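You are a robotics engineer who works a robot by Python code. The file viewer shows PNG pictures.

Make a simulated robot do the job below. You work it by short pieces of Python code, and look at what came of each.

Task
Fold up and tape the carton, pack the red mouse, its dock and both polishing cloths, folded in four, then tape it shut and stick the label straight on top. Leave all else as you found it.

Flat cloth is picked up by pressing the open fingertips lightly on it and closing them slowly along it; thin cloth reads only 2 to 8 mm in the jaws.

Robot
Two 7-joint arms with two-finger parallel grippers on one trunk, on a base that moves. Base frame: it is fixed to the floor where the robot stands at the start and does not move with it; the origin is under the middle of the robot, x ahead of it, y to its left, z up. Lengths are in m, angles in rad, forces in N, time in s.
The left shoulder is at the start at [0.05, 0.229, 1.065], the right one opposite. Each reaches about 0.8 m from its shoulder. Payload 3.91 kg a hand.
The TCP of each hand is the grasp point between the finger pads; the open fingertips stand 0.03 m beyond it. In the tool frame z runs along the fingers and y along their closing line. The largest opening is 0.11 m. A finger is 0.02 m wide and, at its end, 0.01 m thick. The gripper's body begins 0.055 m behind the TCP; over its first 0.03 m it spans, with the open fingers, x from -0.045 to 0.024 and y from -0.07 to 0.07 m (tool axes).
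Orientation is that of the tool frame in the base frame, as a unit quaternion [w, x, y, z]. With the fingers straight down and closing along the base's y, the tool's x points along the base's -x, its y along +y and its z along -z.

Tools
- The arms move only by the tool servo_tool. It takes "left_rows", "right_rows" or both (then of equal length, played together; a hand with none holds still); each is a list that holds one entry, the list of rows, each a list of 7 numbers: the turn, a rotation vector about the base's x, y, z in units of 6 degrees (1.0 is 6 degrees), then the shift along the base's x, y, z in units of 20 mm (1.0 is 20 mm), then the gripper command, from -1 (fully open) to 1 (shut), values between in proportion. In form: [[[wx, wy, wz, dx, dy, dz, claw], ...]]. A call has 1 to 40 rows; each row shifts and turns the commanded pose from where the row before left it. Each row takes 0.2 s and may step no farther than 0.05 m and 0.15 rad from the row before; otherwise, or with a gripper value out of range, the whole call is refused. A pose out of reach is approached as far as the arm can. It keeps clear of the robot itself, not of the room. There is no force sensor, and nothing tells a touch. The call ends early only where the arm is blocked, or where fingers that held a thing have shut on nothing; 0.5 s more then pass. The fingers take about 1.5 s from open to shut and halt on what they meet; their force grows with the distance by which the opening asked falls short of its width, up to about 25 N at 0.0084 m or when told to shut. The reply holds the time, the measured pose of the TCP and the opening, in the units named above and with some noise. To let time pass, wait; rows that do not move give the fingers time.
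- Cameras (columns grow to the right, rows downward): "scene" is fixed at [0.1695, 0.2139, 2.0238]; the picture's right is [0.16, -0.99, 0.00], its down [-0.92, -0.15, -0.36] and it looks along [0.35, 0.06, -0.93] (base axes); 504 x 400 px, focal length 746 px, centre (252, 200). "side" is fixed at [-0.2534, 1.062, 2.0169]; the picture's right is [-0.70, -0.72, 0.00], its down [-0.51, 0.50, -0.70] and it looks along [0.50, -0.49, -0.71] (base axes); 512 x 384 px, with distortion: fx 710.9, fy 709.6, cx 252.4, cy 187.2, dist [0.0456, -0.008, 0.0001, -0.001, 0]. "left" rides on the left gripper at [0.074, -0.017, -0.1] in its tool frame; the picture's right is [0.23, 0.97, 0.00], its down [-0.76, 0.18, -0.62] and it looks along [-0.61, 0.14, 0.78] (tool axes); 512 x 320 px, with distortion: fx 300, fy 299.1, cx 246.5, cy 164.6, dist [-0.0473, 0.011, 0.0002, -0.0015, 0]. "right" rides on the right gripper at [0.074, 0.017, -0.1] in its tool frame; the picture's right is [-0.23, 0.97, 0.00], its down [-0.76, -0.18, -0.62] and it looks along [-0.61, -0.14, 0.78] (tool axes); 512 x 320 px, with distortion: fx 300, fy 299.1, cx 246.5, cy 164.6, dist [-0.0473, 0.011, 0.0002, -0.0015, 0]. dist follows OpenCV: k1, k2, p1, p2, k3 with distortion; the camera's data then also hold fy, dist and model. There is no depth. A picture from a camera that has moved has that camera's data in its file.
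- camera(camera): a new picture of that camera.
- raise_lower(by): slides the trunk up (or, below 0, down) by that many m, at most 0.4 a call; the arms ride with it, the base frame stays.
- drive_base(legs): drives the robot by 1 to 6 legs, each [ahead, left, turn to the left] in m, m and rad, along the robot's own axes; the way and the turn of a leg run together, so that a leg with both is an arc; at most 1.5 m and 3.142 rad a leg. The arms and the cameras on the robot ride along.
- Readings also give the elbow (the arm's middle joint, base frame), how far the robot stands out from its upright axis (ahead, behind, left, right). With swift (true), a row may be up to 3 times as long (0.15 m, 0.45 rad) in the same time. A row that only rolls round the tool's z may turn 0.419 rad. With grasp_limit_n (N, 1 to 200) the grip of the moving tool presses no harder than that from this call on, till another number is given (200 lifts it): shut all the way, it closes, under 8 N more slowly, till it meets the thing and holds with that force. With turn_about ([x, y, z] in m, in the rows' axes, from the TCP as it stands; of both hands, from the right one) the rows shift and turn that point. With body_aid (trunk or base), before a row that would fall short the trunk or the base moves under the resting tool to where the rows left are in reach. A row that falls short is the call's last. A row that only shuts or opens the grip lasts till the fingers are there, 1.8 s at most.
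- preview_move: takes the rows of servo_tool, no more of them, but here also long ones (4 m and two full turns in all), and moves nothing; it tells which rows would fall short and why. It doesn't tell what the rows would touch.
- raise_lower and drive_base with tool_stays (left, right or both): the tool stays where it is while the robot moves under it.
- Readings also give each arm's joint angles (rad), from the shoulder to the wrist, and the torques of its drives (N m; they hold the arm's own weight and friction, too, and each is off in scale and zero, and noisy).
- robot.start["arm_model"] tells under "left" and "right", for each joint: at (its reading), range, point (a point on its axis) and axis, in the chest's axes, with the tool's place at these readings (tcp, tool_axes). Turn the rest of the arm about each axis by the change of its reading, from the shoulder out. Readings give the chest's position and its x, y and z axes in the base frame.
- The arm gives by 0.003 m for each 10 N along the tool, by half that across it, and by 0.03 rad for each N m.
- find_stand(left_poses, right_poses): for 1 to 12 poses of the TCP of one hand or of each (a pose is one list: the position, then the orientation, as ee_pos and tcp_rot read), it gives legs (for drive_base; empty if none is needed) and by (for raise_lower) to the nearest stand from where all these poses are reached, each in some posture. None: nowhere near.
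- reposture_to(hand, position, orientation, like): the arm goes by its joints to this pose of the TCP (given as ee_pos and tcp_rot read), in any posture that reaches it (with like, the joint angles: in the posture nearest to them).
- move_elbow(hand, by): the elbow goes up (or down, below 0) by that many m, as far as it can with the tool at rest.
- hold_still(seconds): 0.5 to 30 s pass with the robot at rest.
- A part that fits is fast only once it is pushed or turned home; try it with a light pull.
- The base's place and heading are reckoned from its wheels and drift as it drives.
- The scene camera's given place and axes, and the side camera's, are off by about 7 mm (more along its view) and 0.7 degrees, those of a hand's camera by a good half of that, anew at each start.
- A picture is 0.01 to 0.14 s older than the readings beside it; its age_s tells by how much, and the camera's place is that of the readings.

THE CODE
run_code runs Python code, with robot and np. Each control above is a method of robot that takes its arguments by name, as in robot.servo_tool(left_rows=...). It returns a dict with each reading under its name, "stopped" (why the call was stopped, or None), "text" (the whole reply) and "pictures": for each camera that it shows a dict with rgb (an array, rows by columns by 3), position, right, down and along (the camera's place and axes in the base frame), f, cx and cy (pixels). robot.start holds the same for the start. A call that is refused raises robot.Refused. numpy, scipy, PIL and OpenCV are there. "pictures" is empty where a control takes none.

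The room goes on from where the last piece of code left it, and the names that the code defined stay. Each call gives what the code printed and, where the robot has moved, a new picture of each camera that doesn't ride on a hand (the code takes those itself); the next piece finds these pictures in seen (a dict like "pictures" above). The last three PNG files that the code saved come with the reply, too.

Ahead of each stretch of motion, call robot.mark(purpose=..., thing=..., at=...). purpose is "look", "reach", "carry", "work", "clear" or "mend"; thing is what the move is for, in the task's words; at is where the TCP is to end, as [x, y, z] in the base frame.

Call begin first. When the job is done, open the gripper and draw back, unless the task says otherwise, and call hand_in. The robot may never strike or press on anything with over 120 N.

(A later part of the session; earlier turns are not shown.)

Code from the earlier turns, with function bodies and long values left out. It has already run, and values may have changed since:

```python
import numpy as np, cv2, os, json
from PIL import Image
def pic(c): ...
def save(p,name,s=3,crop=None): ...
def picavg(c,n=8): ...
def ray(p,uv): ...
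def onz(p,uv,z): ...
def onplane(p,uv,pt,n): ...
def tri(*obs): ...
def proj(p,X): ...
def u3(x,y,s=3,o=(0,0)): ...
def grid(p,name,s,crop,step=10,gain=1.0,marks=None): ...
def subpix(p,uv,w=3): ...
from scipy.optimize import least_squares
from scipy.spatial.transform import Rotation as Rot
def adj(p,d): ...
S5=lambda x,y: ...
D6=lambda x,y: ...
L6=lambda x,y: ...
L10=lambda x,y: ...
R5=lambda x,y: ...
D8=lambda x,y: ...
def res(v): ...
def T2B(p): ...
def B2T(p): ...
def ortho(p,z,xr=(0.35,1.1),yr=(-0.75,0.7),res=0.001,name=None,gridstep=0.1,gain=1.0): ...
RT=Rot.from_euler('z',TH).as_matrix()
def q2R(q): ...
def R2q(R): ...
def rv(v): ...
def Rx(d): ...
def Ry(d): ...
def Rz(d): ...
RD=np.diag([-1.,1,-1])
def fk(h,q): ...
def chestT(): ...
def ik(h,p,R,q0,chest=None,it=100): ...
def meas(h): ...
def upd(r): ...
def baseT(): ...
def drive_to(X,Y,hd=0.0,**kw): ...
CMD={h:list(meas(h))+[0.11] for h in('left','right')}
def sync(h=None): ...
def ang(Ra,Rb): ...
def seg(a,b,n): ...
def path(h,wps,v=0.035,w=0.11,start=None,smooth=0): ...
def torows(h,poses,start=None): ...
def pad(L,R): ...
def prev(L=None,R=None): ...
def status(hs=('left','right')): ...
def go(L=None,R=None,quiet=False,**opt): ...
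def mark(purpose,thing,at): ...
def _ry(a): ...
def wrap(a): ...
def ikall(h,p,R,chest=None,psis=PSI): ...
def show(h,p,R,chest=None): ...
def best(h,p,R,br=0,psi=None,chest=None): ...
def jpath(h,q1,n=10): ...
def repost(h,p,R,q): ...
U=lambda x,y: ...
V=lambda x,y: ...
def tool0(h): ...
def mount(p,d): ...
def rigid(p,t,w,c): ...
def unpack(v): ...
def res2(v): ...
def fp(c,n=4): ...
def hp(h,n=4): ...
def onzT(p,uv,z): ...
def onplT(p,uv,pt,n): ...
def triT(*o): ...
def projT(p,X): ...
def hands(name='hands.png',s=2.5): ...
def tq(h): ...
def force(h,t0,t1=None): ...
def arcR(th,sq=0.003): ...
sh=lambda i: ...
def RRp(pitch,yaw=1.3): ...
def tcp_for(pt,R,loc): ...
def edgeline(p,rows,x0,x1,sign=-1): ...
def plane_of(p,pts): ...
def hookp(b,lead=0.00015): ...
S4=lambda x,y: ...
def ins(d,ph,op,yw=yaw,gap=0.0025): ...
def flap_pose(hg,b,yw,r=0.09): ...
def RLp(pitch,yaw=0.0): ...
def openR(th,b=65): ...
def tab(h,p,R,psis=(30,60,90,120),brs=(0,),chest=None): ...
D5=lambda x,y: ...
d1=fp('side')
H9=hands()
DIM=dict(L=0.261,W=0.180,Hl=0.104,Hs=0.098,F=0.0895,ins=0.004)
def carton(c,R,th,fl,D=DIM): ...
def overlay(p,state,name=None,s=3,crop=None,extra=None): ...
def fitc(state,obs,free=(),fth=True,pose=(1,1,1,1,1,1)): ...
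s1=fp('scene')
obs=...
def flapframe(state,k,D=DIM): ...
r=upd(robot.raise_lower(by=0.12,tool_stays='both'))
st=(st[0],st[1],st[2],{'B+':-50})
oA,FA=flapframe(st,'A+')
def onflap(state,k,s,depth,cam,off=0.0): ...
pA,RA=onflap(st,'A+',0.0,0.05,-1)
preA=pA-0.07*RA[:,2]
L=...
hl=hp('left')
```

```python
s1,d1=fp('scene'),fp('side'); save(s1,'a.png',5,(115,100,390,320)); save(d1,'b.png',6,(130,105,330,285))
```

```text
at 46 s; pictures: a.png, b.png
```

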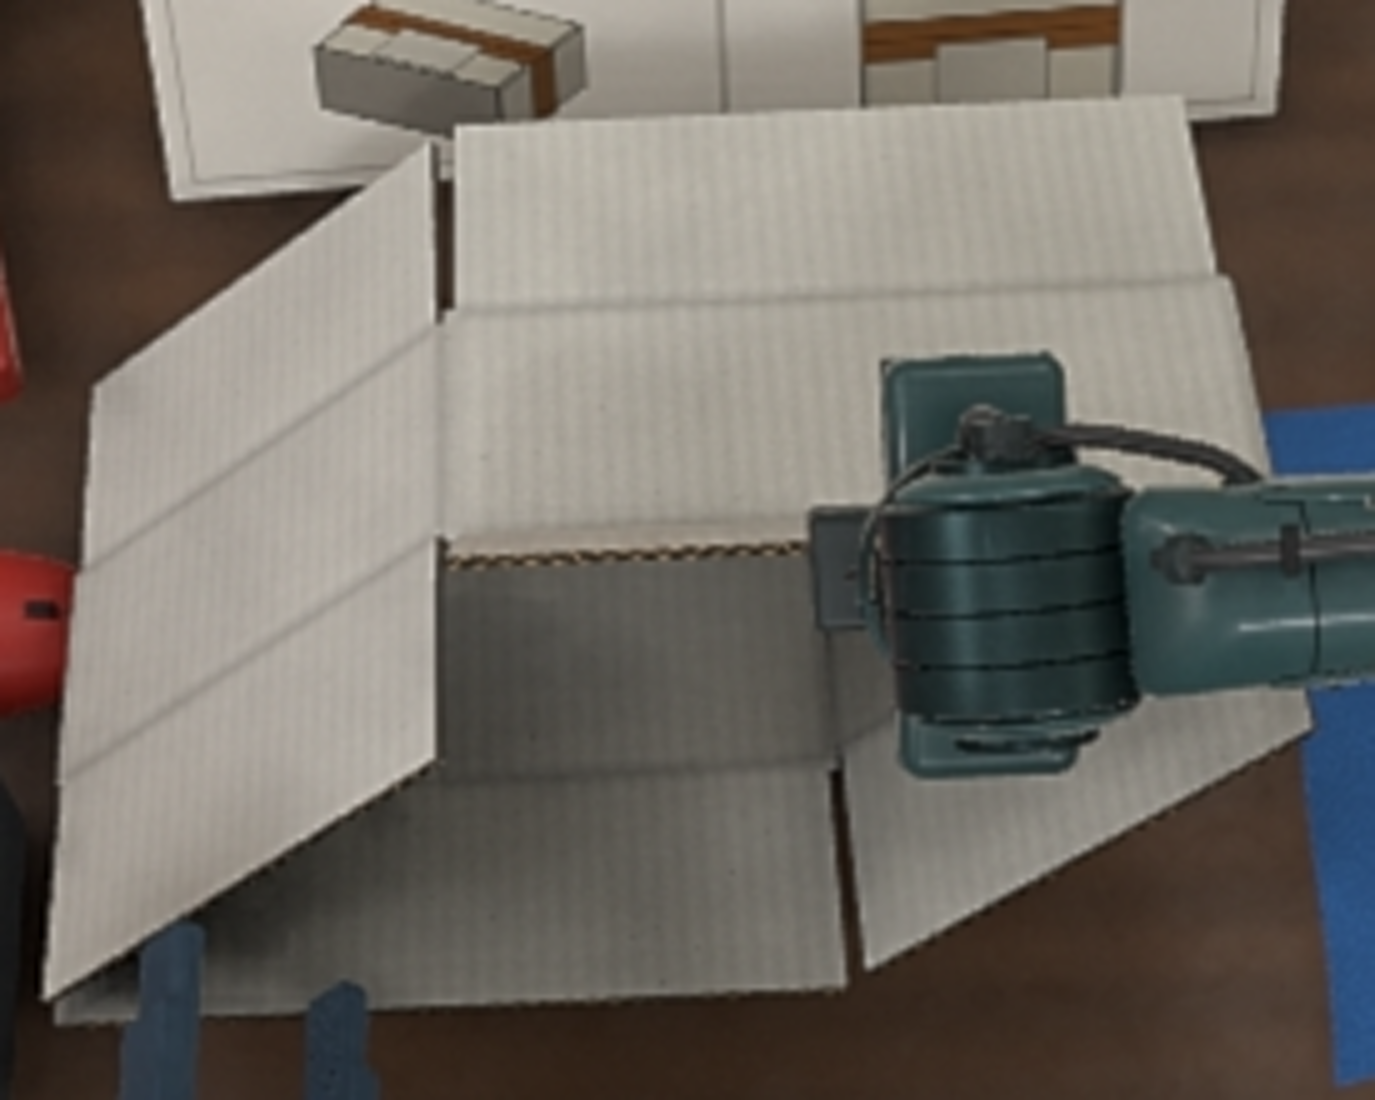

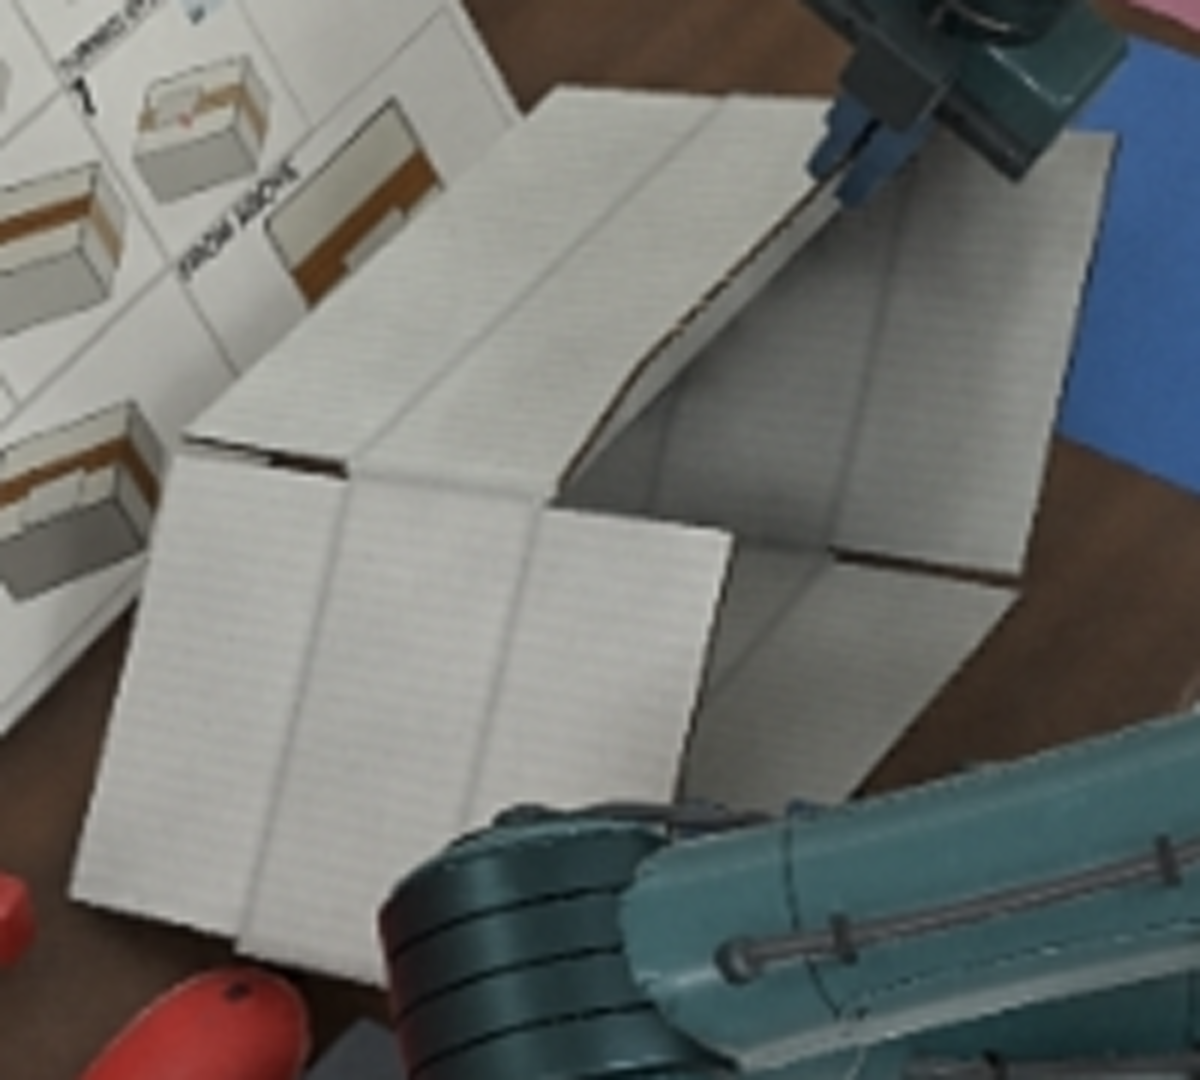

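```python
a_=lambda x,y:u3(x,y,5,(115,100)); b_=lambda x,y:u3(x,y,6,(130,105))
obs=[(s1,'B-At',a_(456,127)),(s1,'B-Dt',a_(1183,94)),(s1,'A-Bt',a_(430,145)),(s1,'A-Ct',a_(95,388)),(s1,'A+Ct',a_(45,999)),(s1,'A+Bt',a_(436,760)),(s1,'C+At',a_(57,1022)),(s1,'C+Dt',a_(845,987)),(s1,'D+Ct',a_(867,969)),(s1,'D+Bt',a_(1313,727)),(s1,'B-Dw',a_(1229,277)),(s1,'B+At',a_(444,563)),(s1,'C+Dh',a_(829,770)),
(d1,'B-At',b_(183,436)),(d1,'B-Dt',b_(557,87)),(d1,'A-Bt',b_(177,453)),(d1,'A-Ct',b_(72,897)),(d1,'A+Bt',b_(731,535)),(d1,'D+Bt',b_(1115,135)),(d1,'D+Ct',b_(1022,576)),(d1,'C+Dt',b_(1021,592)),(d1,'B+At',b_(642,363)),(d1,'A-Cw',b_(236,948)),
(hl,'A+Bt',U(558,548))]
st=fitc(st,obs,free=('B+','A+','C+','D+'))
def rsD(v):
    D=dict(zip(DIM,np.array(list(DIM.values()))+v[7:])); P,_=carton(st[0]+v[:3],rv(v[3:6])@st[1],st[2]+v[6]*57.3,st[3],D)
    return np.r_[np.concatenate([projT(p,P[k])[0]-uv for p,k,uv in obs]),v[7:]/0.003]
r=least_squares(rsD,np.zeros(13)); print(dict(zip(DIM,np.array(list(DIM.values()))+r.x[7:])),r.x[:7],r.cost)
pA,RA=onflap(st,'A+',0.0,0.05,-1); print(pA,'\n',RA,meas('left'))
print(onflap(st,'B+',0.03,0.028,1),meas('right'))
```

```text
c [0.6533 0.1668 0.8674] rot [  1.5 -68.9  -1.3] th 40.8 {'B+': np.float64(-44.5), 'A+': np.float64(0.4), 'C+': np.float64(-2.3), 'D+': np.float64(-0.8)} res [0.7 1.6 1.1 1.3 1.9 1.7 0.3 0.2 0.5 0.4 0.4 1.  2.  0.5 1.  0.5 0.7 1.7 0.7 1.3 0.1 0.2 0.9 2.8]
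{'L': np.float64(0.26137526603097705), 'W': np.float64(0.18155357308058123), 'Hl': np.float64(0.10499130728296767), 'Hs': np.float64(0.09721216305593117), 'F': np.float64(0.08873223183772384), 'ins': np.float64(0.0033807319414357706)} [-0.0001 -0.     -0.0004  0.003  -0.0044 -0.0001  0.0055] 12.232538583182633
[0.5424 0.2964 0.9109] 
 [[-0.2361  0.2649  0.9349]
 [ 0.7624  0.647   0.0092]
 [-0.6024  0.715  -0.3548]] (array([0.4743, 0.2912, 0.9099]), array([[-0.1874,  0.1797,  0.9657],
       [ 0.6537,  0.7566, -0.014 ],
       [-0.7332,  0.6287, -0.2592]]))
(array([0.5882, 0.0671, 1.0233]), array([[ 0.0016, -0.9105,  0.4136],
       [-1.    ,  0.0025,  0.0092],
       [-0.0094, -0.4136, -0.9104]])) (array([0.5882, 0.0745, 1.0245]), array([[-0.0071, -0.9061,  0.423 ],
       [-1.    ,  0.0048, -0.0064],
       [ 0.0038, -0.423 , -0.9061]]))
at 46 s; pictures: none, as the robot has not moved
```

```python
DIM.update(L=0.2614,W=0.1815,Hl=0.105,Hs=0.0975,F=0.0888,ins=0.0035)
pA,RA=onflap(st,'A+',0.0,0.05,-1)
L=path('left',[(pA-0.06*RA[:,2],RA,0.04,2),(pA,RA,0.025,3),(pA,RA,0.0,1)])
mark('reach','carton flap',pA); go(L,None); status(['right'])
hl=hp('left'); overlay(hl,st,'a.png',2.5);
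```

```text
t 47.7 chest z 1.1854
left p [0.5432 0.2965 0.9099] err mm [-0.1 -0.1 -0.6] deg 0.3 w 0.0031 q [1.307, 0.901, -2.21, 2.313, -0.398, -1.485, 1.147] elb [0.37 0.56 1.12]
right p [0.5881 0.0745 1.0246] err mm [ 1.1  0.5 -0.5] deg 0.3 w 0.0029 q [1.829, 0.342, -1.806, 1.897, 1.309, -1.358, 0.042] elb [ 0.47 -0.22  1.26]
at 48 s; pictures: scene, side, a.png
```

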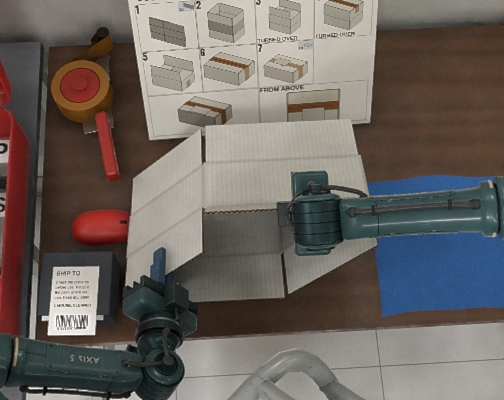

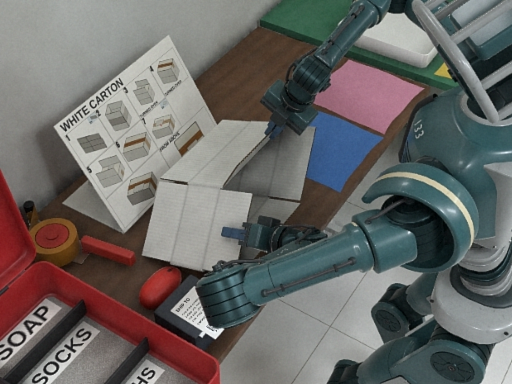

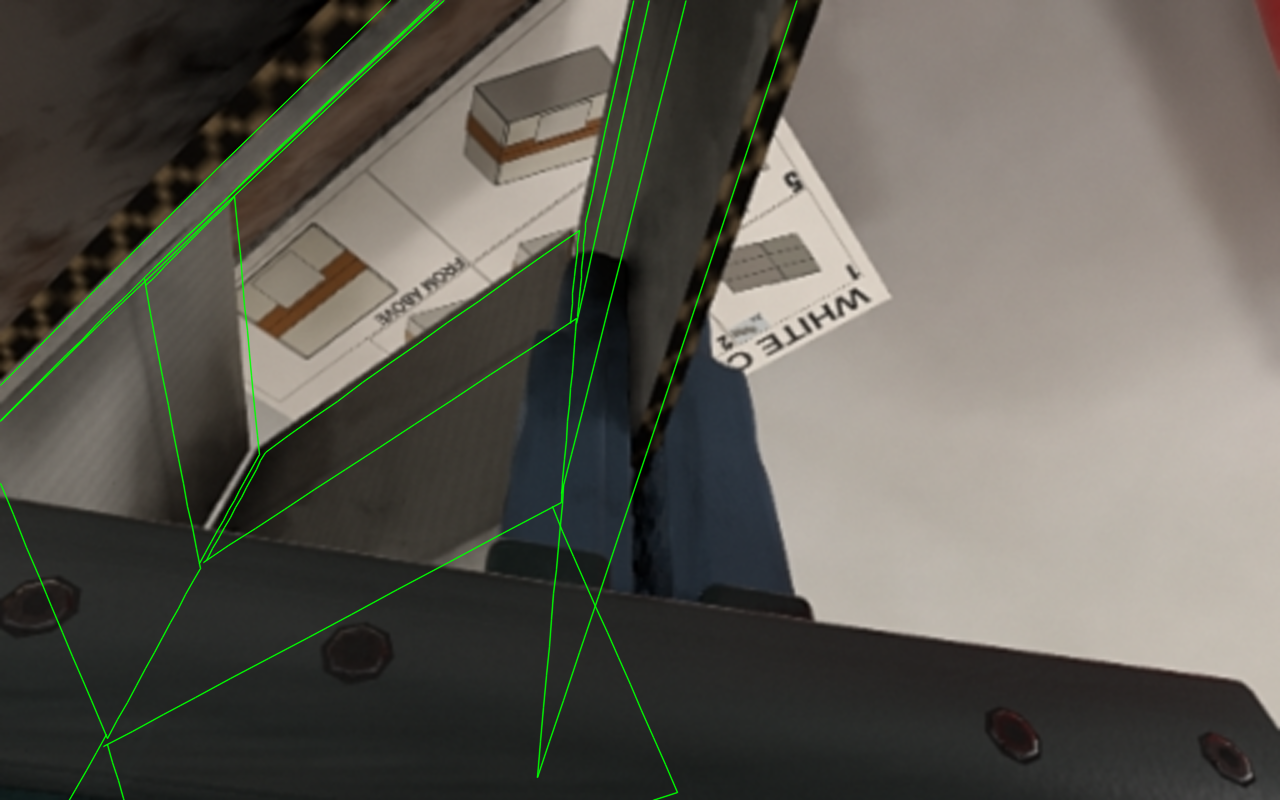

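```python
def attach(h,state,k):
    o,F=flapframe(state,k); return k,F.T@(CMD[h][0]-o),F.T@CMD[h][1]
def held(g,state):
    o,F=flapframe(state,g[0]); return o+F@g[1],F@g[2]
def lerpS(a,b,t):
    ks=set(a[3])|set(b[3])
    return (np.array(a[0])+(np.array(b[0])-a[0])*t,rv(Rot.from_matrix(b[1]@a[1].T).as_rotvec()*t)@a[1],a[2]+(b[2]-a[2])*t,{k:a[3].get(k,0)+(b[3].get(k,0)-a[3].get(k,0))*t for k in ks})
def states(a,keys):
    out=[]
    for b,n in keys:
        out+=[lerpS(a,b,t) for t in np.arange(1,n+1)/n]; a=b
    return out
gL=attach('left',st,'A+'); gR=attach('right',st,'B+'); print(gL,gR)
K=[(([0.645,0.155,0.925],Ry(-58),62,{'B+':-42}),5),(([0.625,0.12,0.95],Ry(-40),98,{'B+':-36,'A+':-3}),7),(([0.615,0.10,0.95],Ry(-30),128,{'B+':-30,'A+':-8}),6),
   (([0.60,0.09,0.935],Ry(-12),102,{'B+':-15}),6),(([0.595,0.09,0.907],np.eye(3),90,{'B+':-5}),4)]
SS=states(st,K)
L=[held(gL,s)+(0.0,) for s in SS]; R=[held(gR,s)+(0.0,) for s in SS]
print([round(min(v[2] for v in carton(*s)[0].values()),3) for s in SS])
print(max(ang(L[i][1],L[i+1][1]) for i in range(len(L)-1)))
prev(L,R)
```

```text
('A+', array([0.    , 0.    , 0.0688]), array([[-1.,  0., -0.],
       [-0.,  1., -0.],
       [-0.,  0., -1.]])) ('B+', array([ 0.0225, -0.0004,  0.0929]), array([[ 1.    ,  0.0025,  0.0092],
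       [ 0.0025, -0.9999,  0.0099],
       [ 0.0092, -0.0099, -0.9999]]))
[np.float64(0.764), np.float64(0.767), np.float64(0.772), np.float64(0.776), np.float64(0.782), np.float64(0.78), np.float64(0.778), np.float64(0.777), np.float64(0.778), np.float64(0.779), np.float64(0.781), np.float64(0.784), np.float64(0.784), np.float64(0.785), np.float64(0.786), np.float64(0.788), np.float64(0.79), np.float64(0.792), np.float64(0.787), np.float64(0.784), np.float64(0.781), np.float64(0.779), np.float64(0.778), np.float64(0.778), np.float64(0.774), np.float64(0.771), np.float64(0.768), np.float64(0.766)]
0.10211996216780932
every row is in reach
at 48 s; pictures: scene, side
```

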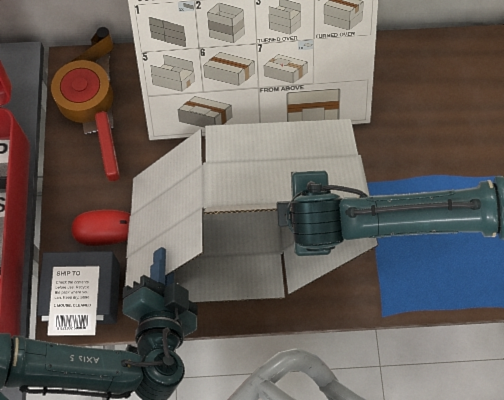

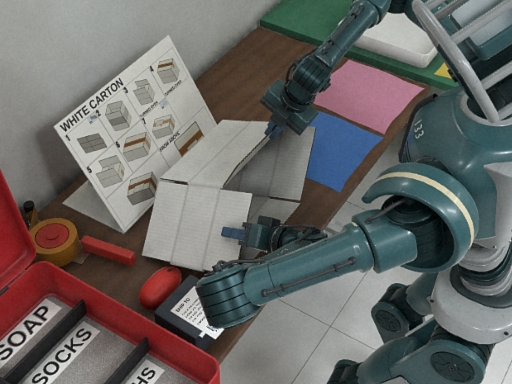

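```python
T0={h:tq(h) for h in('left','right')}
mark('work','carton',L[17][0]); go(L[:18],R[:18])
for h in T0: print(force(h,T0[h]))
s1,d1=fp('scene'),fp('side'); overlay(s1,SS[17],'a.png',4,(120,80,420,350)); overlay(d1,SS[17],'b.png',4,(130,40,400,300));
```

```text
t 51.9 chest z 1.1851
left p [0.5512 0.2378 1.0468] err mm [-0.3 -0.5 -1.5] deg 0.9 w 0.0031 q [1.536, 0.874, -1.463, 2.335, 1.025, -1.471, 2.1] elb [0.39 0.55 1.18]
right p [0.6507 0.134  1.1239] err mm [ 0.5  0.7 -0.2] deg 0.2 w 0.0029 q [1.862, -0.01, -1.616, 0.993, 1.829, -1.689, -0.553] elb [ 0.48 -0.11  1.27]
[-3.5064  4.625  -2.9379]
[ 0.6852 -0.8958 -2.4521]
at 52 s; pictures: scene, side, a.png, b.png
```

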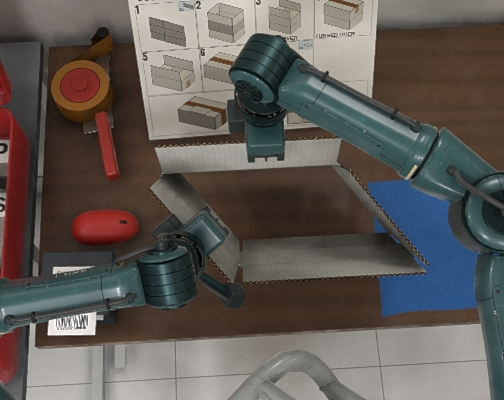

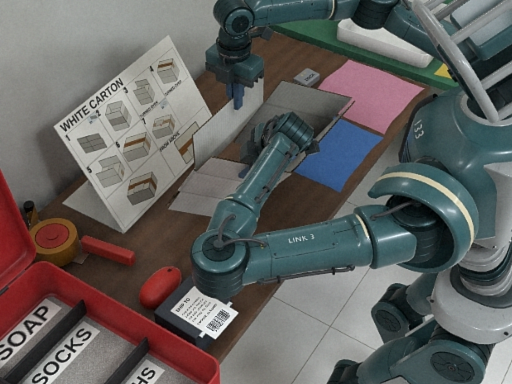

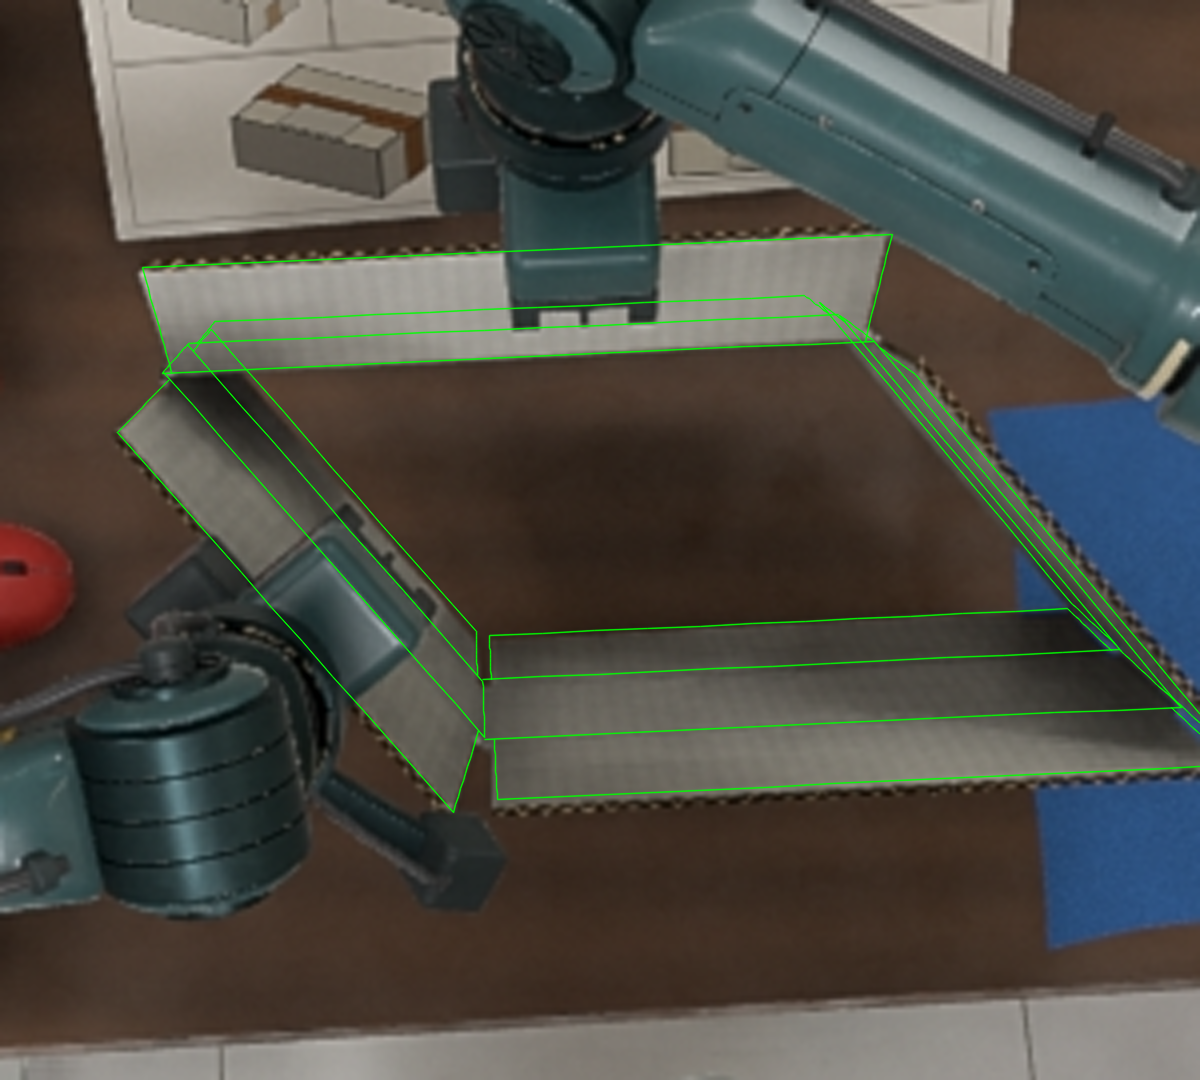

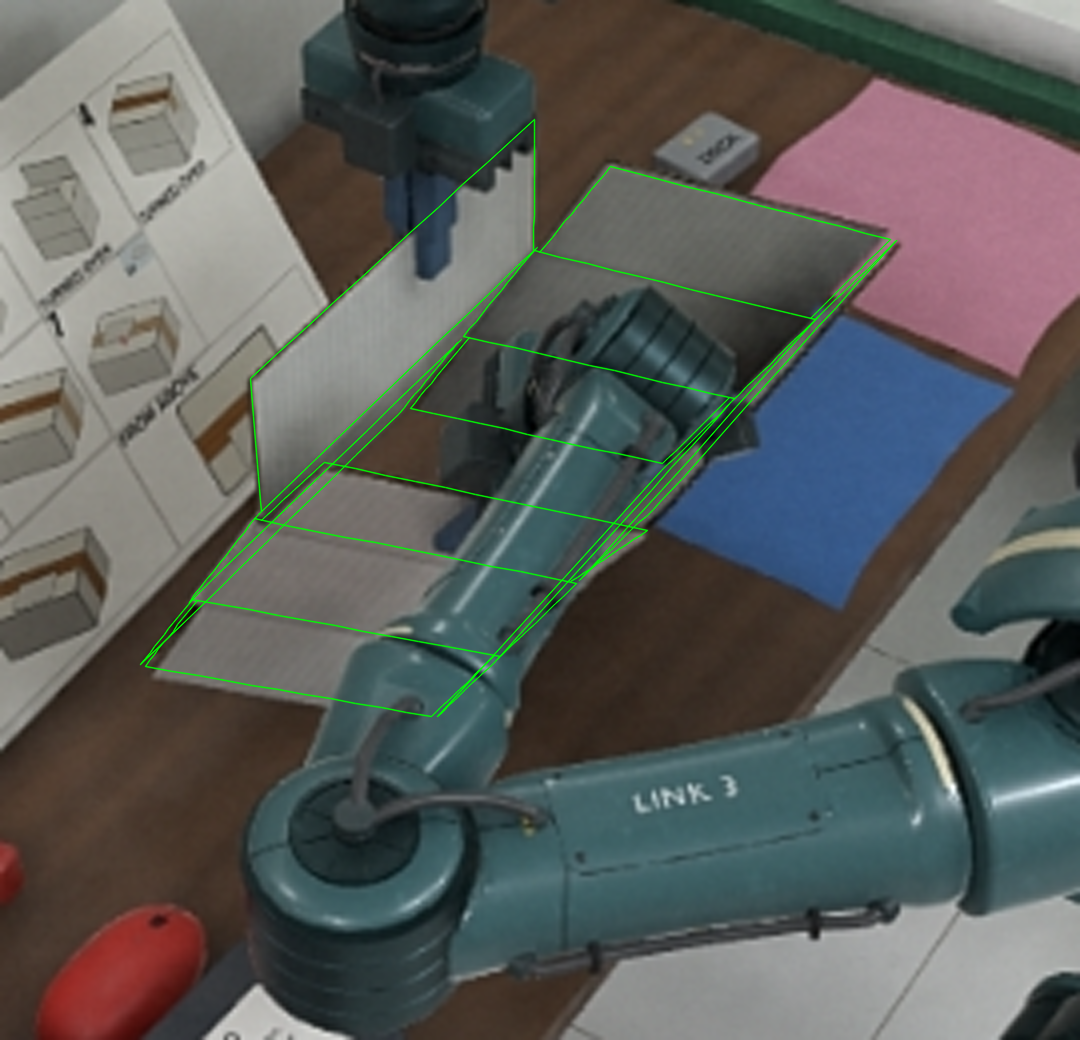

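```python
print(tq('left'),tq('right'))
sF=([0.595,0.09,0.9035],np.eye(3),90,{'B+':-5})
mark('carry','carton',held(gL,sF)[0]); go(L[18:]+[held(gL,sF)+(0.0,)],R[18:]+[held(gR,sF)+(0.0,)])
print(tq('left'),tq('right'))
s1,d1=fp('scene'),fp('side'); overlay(s1,sF,'a.png',4,(120,80,420,350)); overlay(d1,sF,'b.png',4,(130,40,400,300));
```

```text
[11.53 -2.44  8.16  0.2  -0.88  0.8   0.06] [13.79  0.5   6.69 -0.1   0.34  0.55  0.06]
t 54.5 chest z 1.1849
left p [0.5946 0.22   1.0195] err mm [-0.4 -0.7 -1.5] deg 0.6 w 0.0031 q [1.562, 0.578, -1.482, 1.709, 1.567, -1.66, 1.126] elb [0.45 0.48 1.18]
right p [0.6942 0.0671 1.0481] err mm [ 0.8 -0.3 -0.4] deg 0.3 w 0.0029 q [1.719, 0.075, -1.682, 0.883, 1.803, -1.648, -0.763] elb [ 0.49 -0.13  1.23]
[14.61 -2.27  8.12  0.9   0.37  0.52 -0.23] [15.06 -1.11  6.6   0.19  0.42  0.59  0.03]
at 54 s; pictures: scene, side, a.png, b.png
```

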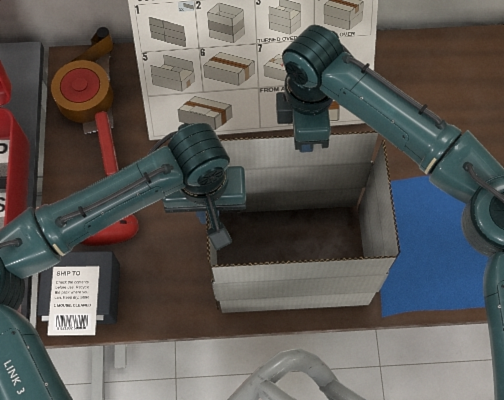

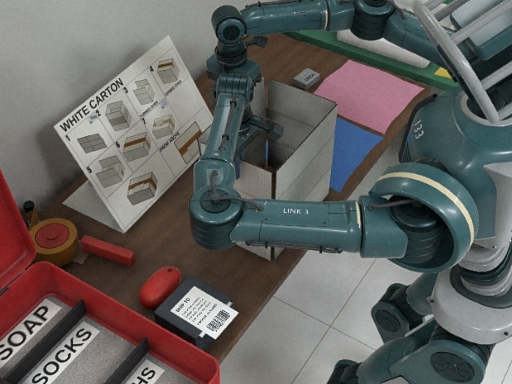

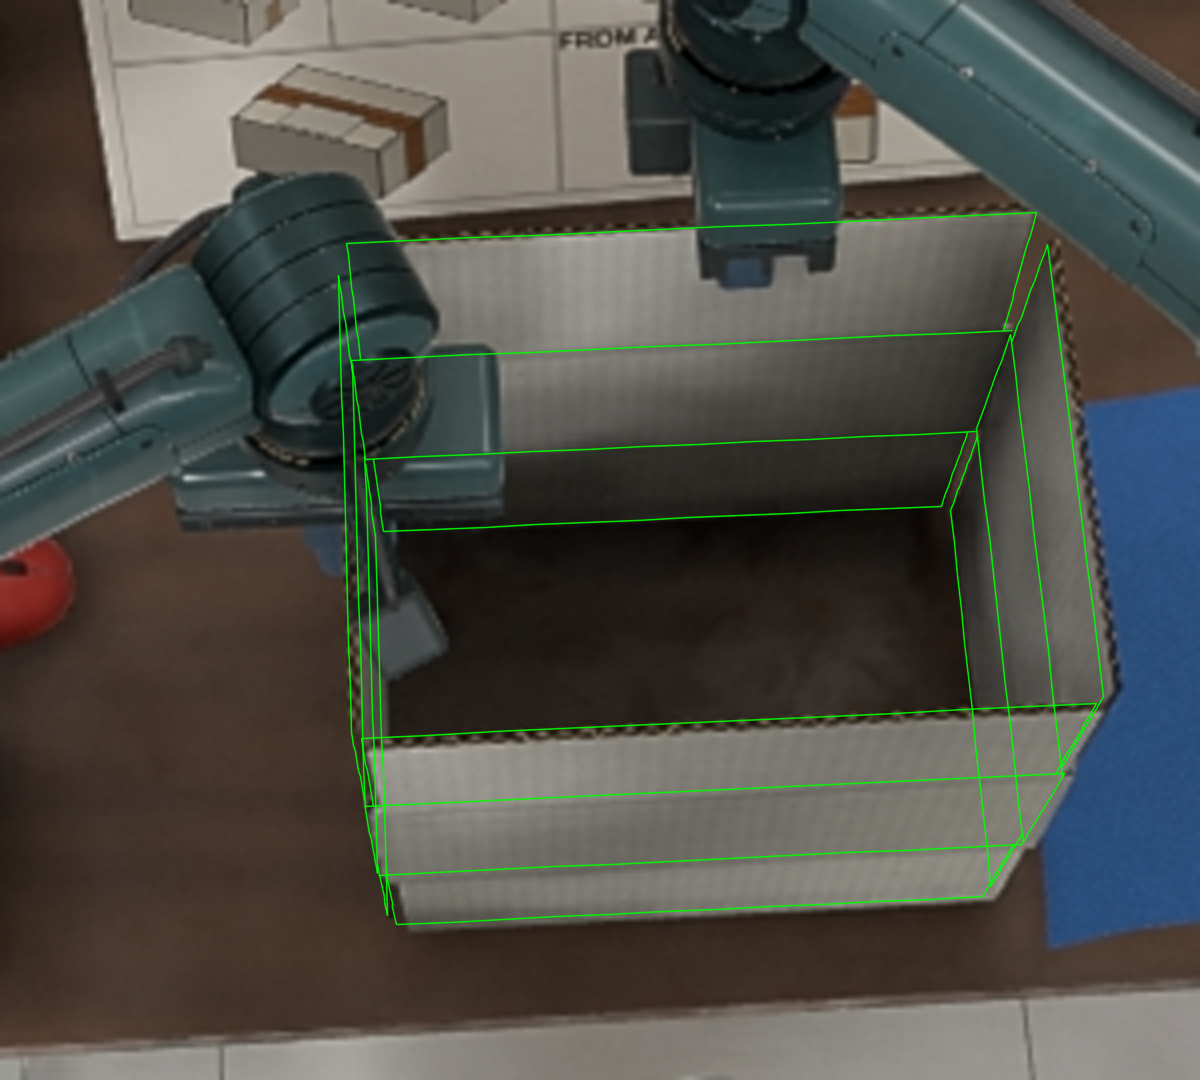

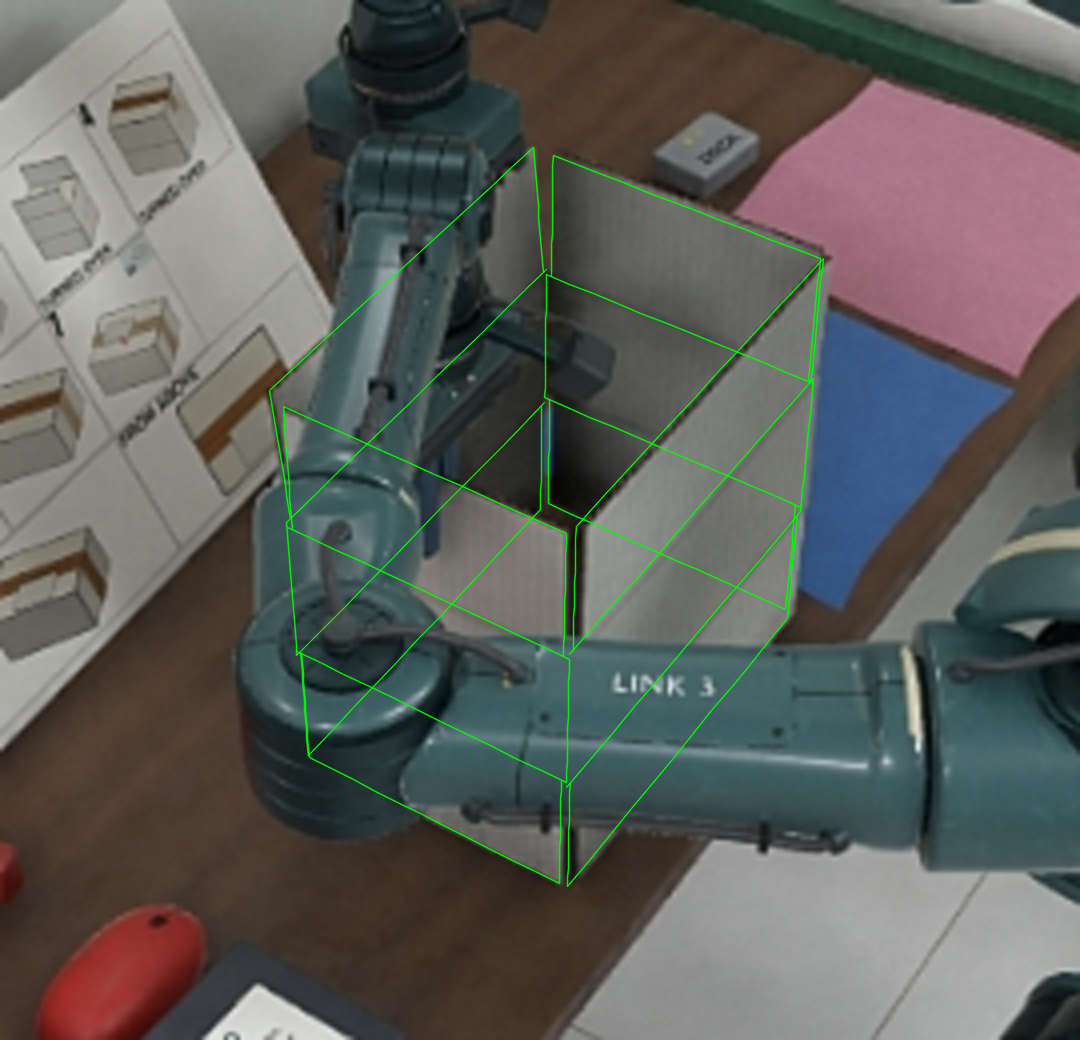

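```python
c0=CMD['right'][0].copy()
R=path('right',[(c0,None,0.03,1),(c0+[0.012,0,0.02],None,0.06,2),(c0+[0.005,-0.02,0.05],RRp(88,0),0.06,2),([0.66,-0.02,1.10],Rz(60)@RD,0.06,4)],smooth=1)
mark('clear','carton flap',R[-1][0]); prev(None,R); go(None,R)
s1,d1=fp('scene'),fp('side'); overlay(s1,sF,'a.png',4,(120,80,440,350)); save(d1,'b.png',4,(130,40,400,300));
```

```text
every row is in reach
t 56.8 chest z 1.1851
right p [ 0.6606 -0.0195  1.1001] err mm [0.6 0.5 0.1] deg 0.1 w 0.0598 q [1.85, 0.429, -1.674, 1.332, 1.813, -1.646, -0.141] elb [ 0.46 -0.24  1.26]
at 57 s; pictures: scene, side, a.png, b.png
```

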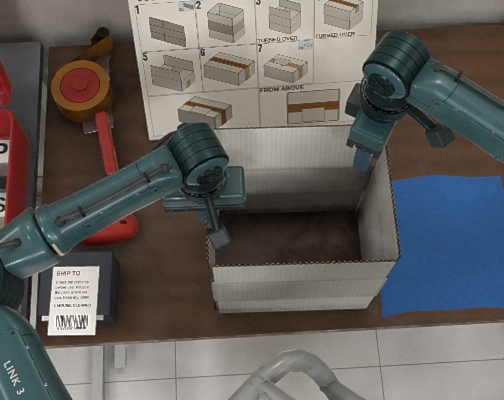

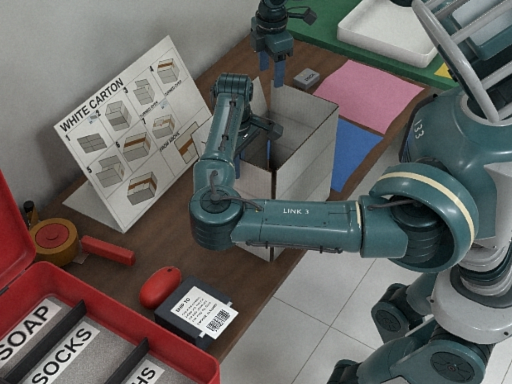

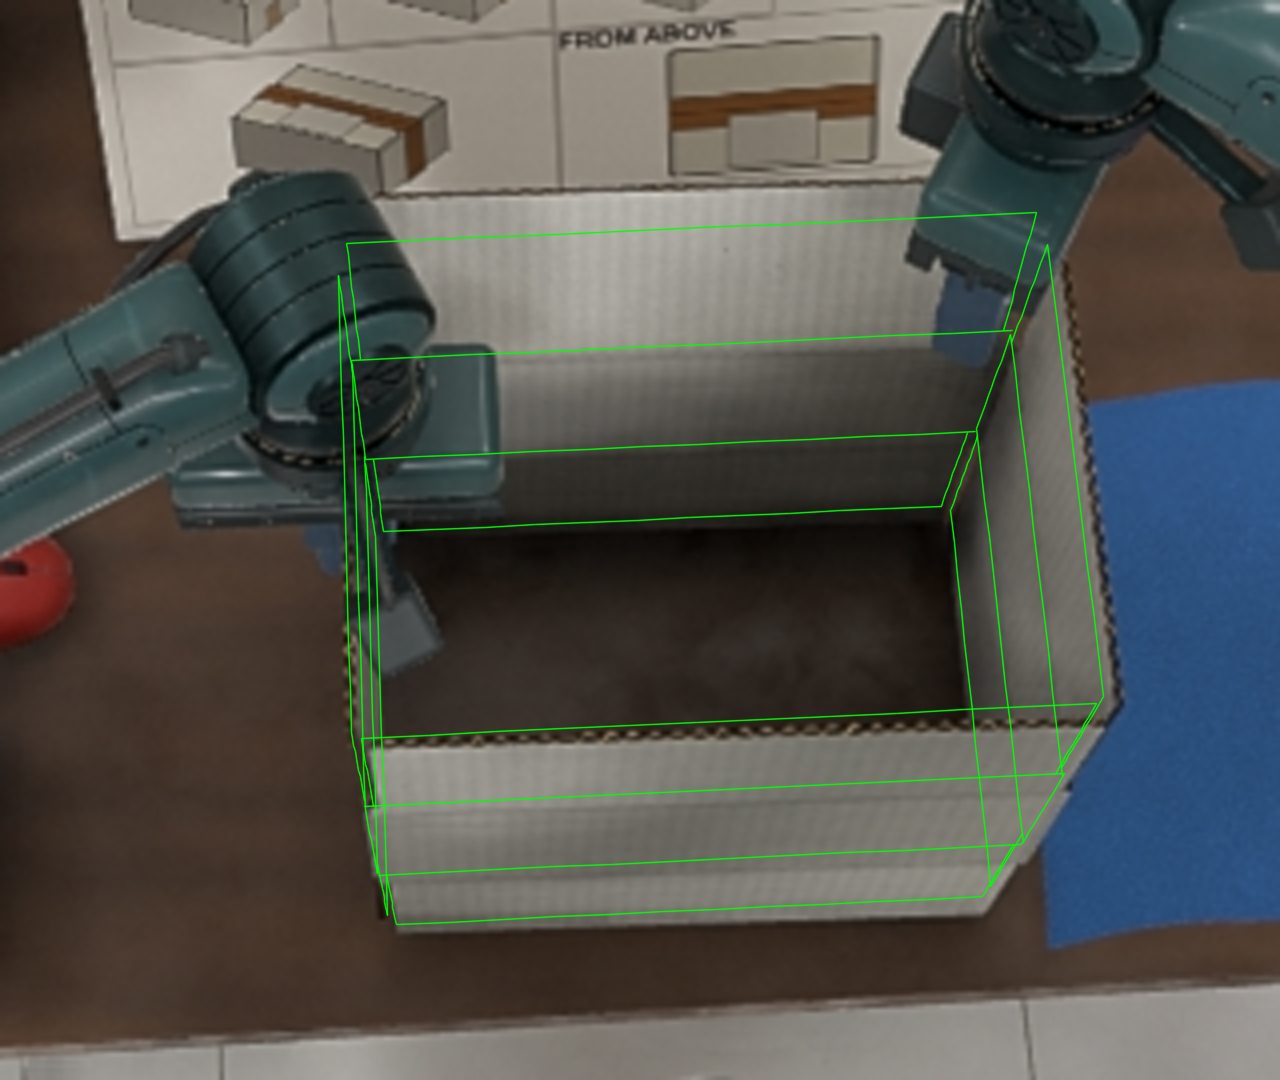

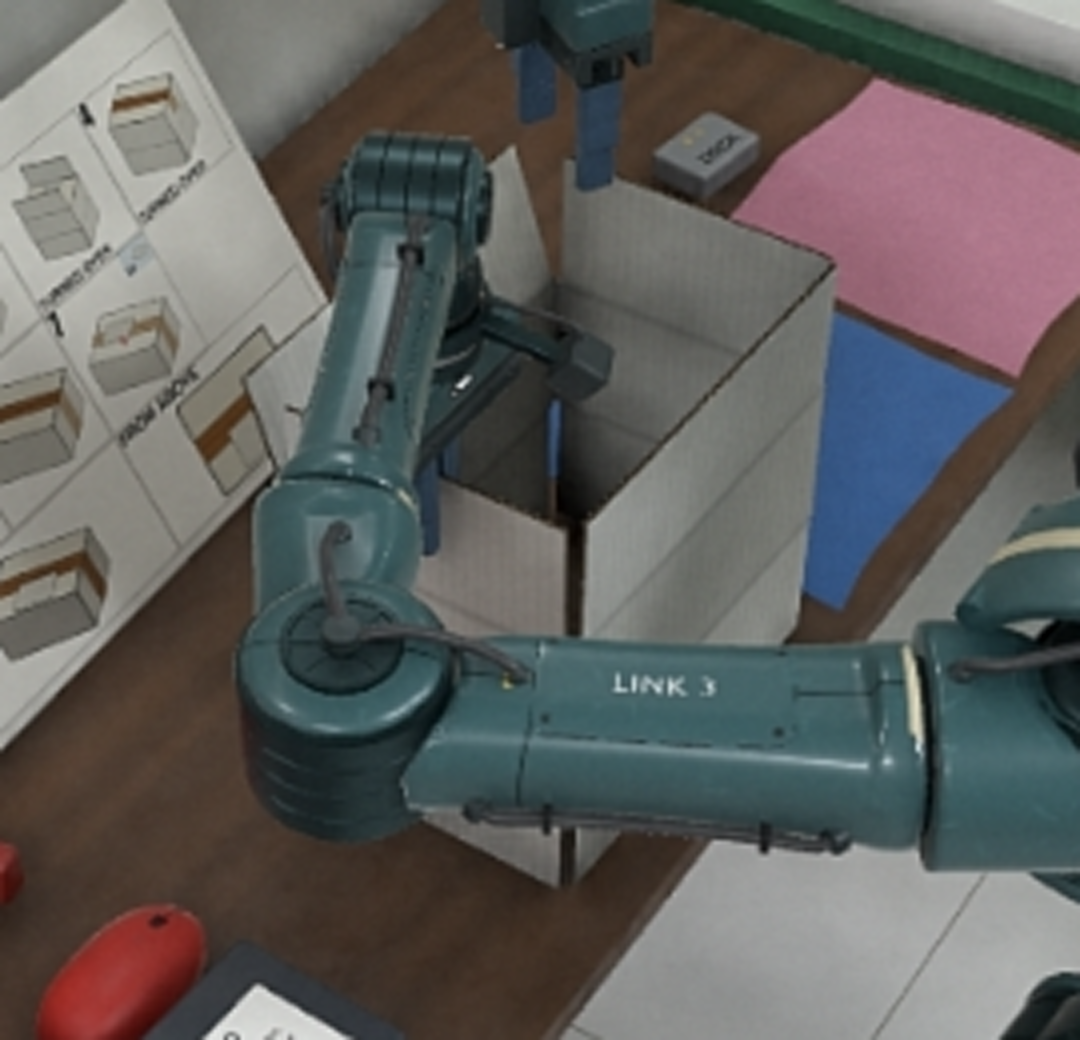

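```python
RL0=Rz(-90)@RD; RR0=Rz(90)@RD
c0=CMD['left'][0].copy()
L=path('left',[(c0,None,0.022,1),(c0+[0,0,0.03],None,0.03,1),(c0+[0,0.003,0.062],Rz(-6)@RD,0.04,1),([0.594,0.255,1.088],Rz(-48)@RD,0.06,5),([0.593,0.256,1.065],Rz(-82)@RD,0.06,4),([0.593,0.246,1.052],RL0,0.06,2)])
R=path('right',[(None,None,None,3),([0.61,-0.07,1.095],Rz(78)@RD,0.06,5),([0.591,-0.074,1.065],RR0,0.06,4),([0.589,-0.069,1.052],RR0,0.06,2)])
print(max(ang(L[i][1],L[i+1][1]) for i in range(len(L)-1)))
prev(L,R)
```

```text
0.14835298641951805
every row is in reach
at 57 s; pictures: scene, side
```

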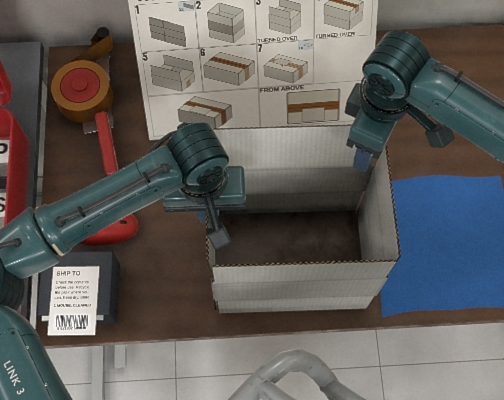

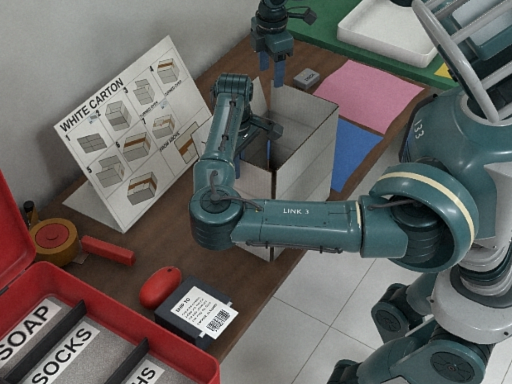

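```python
mark('reach','carton flaps',L[-1][0]); go(L,R)
s1,d1=fp('scene'),fp('side'); overlay(s1,sF,'a.png',5,(170,100,430,330)); H=dict(left=hp('left'),right=hp('right'))
save(np.vstack([overlay(H[h],sF,None,2.5) for h in H]),'hands.png',1)
```

```text
t 60.3 chest z 1.1872
left p [0.5928 0.2451 1.0507] err mm [-0.2 -0.9 -1.3] deg 0.3 w 0.0605 q [1.569, 0.644, -1.4, 1.731, 1.595, -1.737, -0.494] elb [0.44 0.5  1.19]
right p [ 0.5901 -0.0689  1.0513] err mm [ 1.1  0.1 -0.7] deg 0.2 w 0.0598 q [1.782, 0.714, -1.674, 1.766, 1.733, -1.576, -0.515] elb [ 0.42 -0.32  1.24]
at 60 s; pictures: scene, side, a.png, hands.png
```

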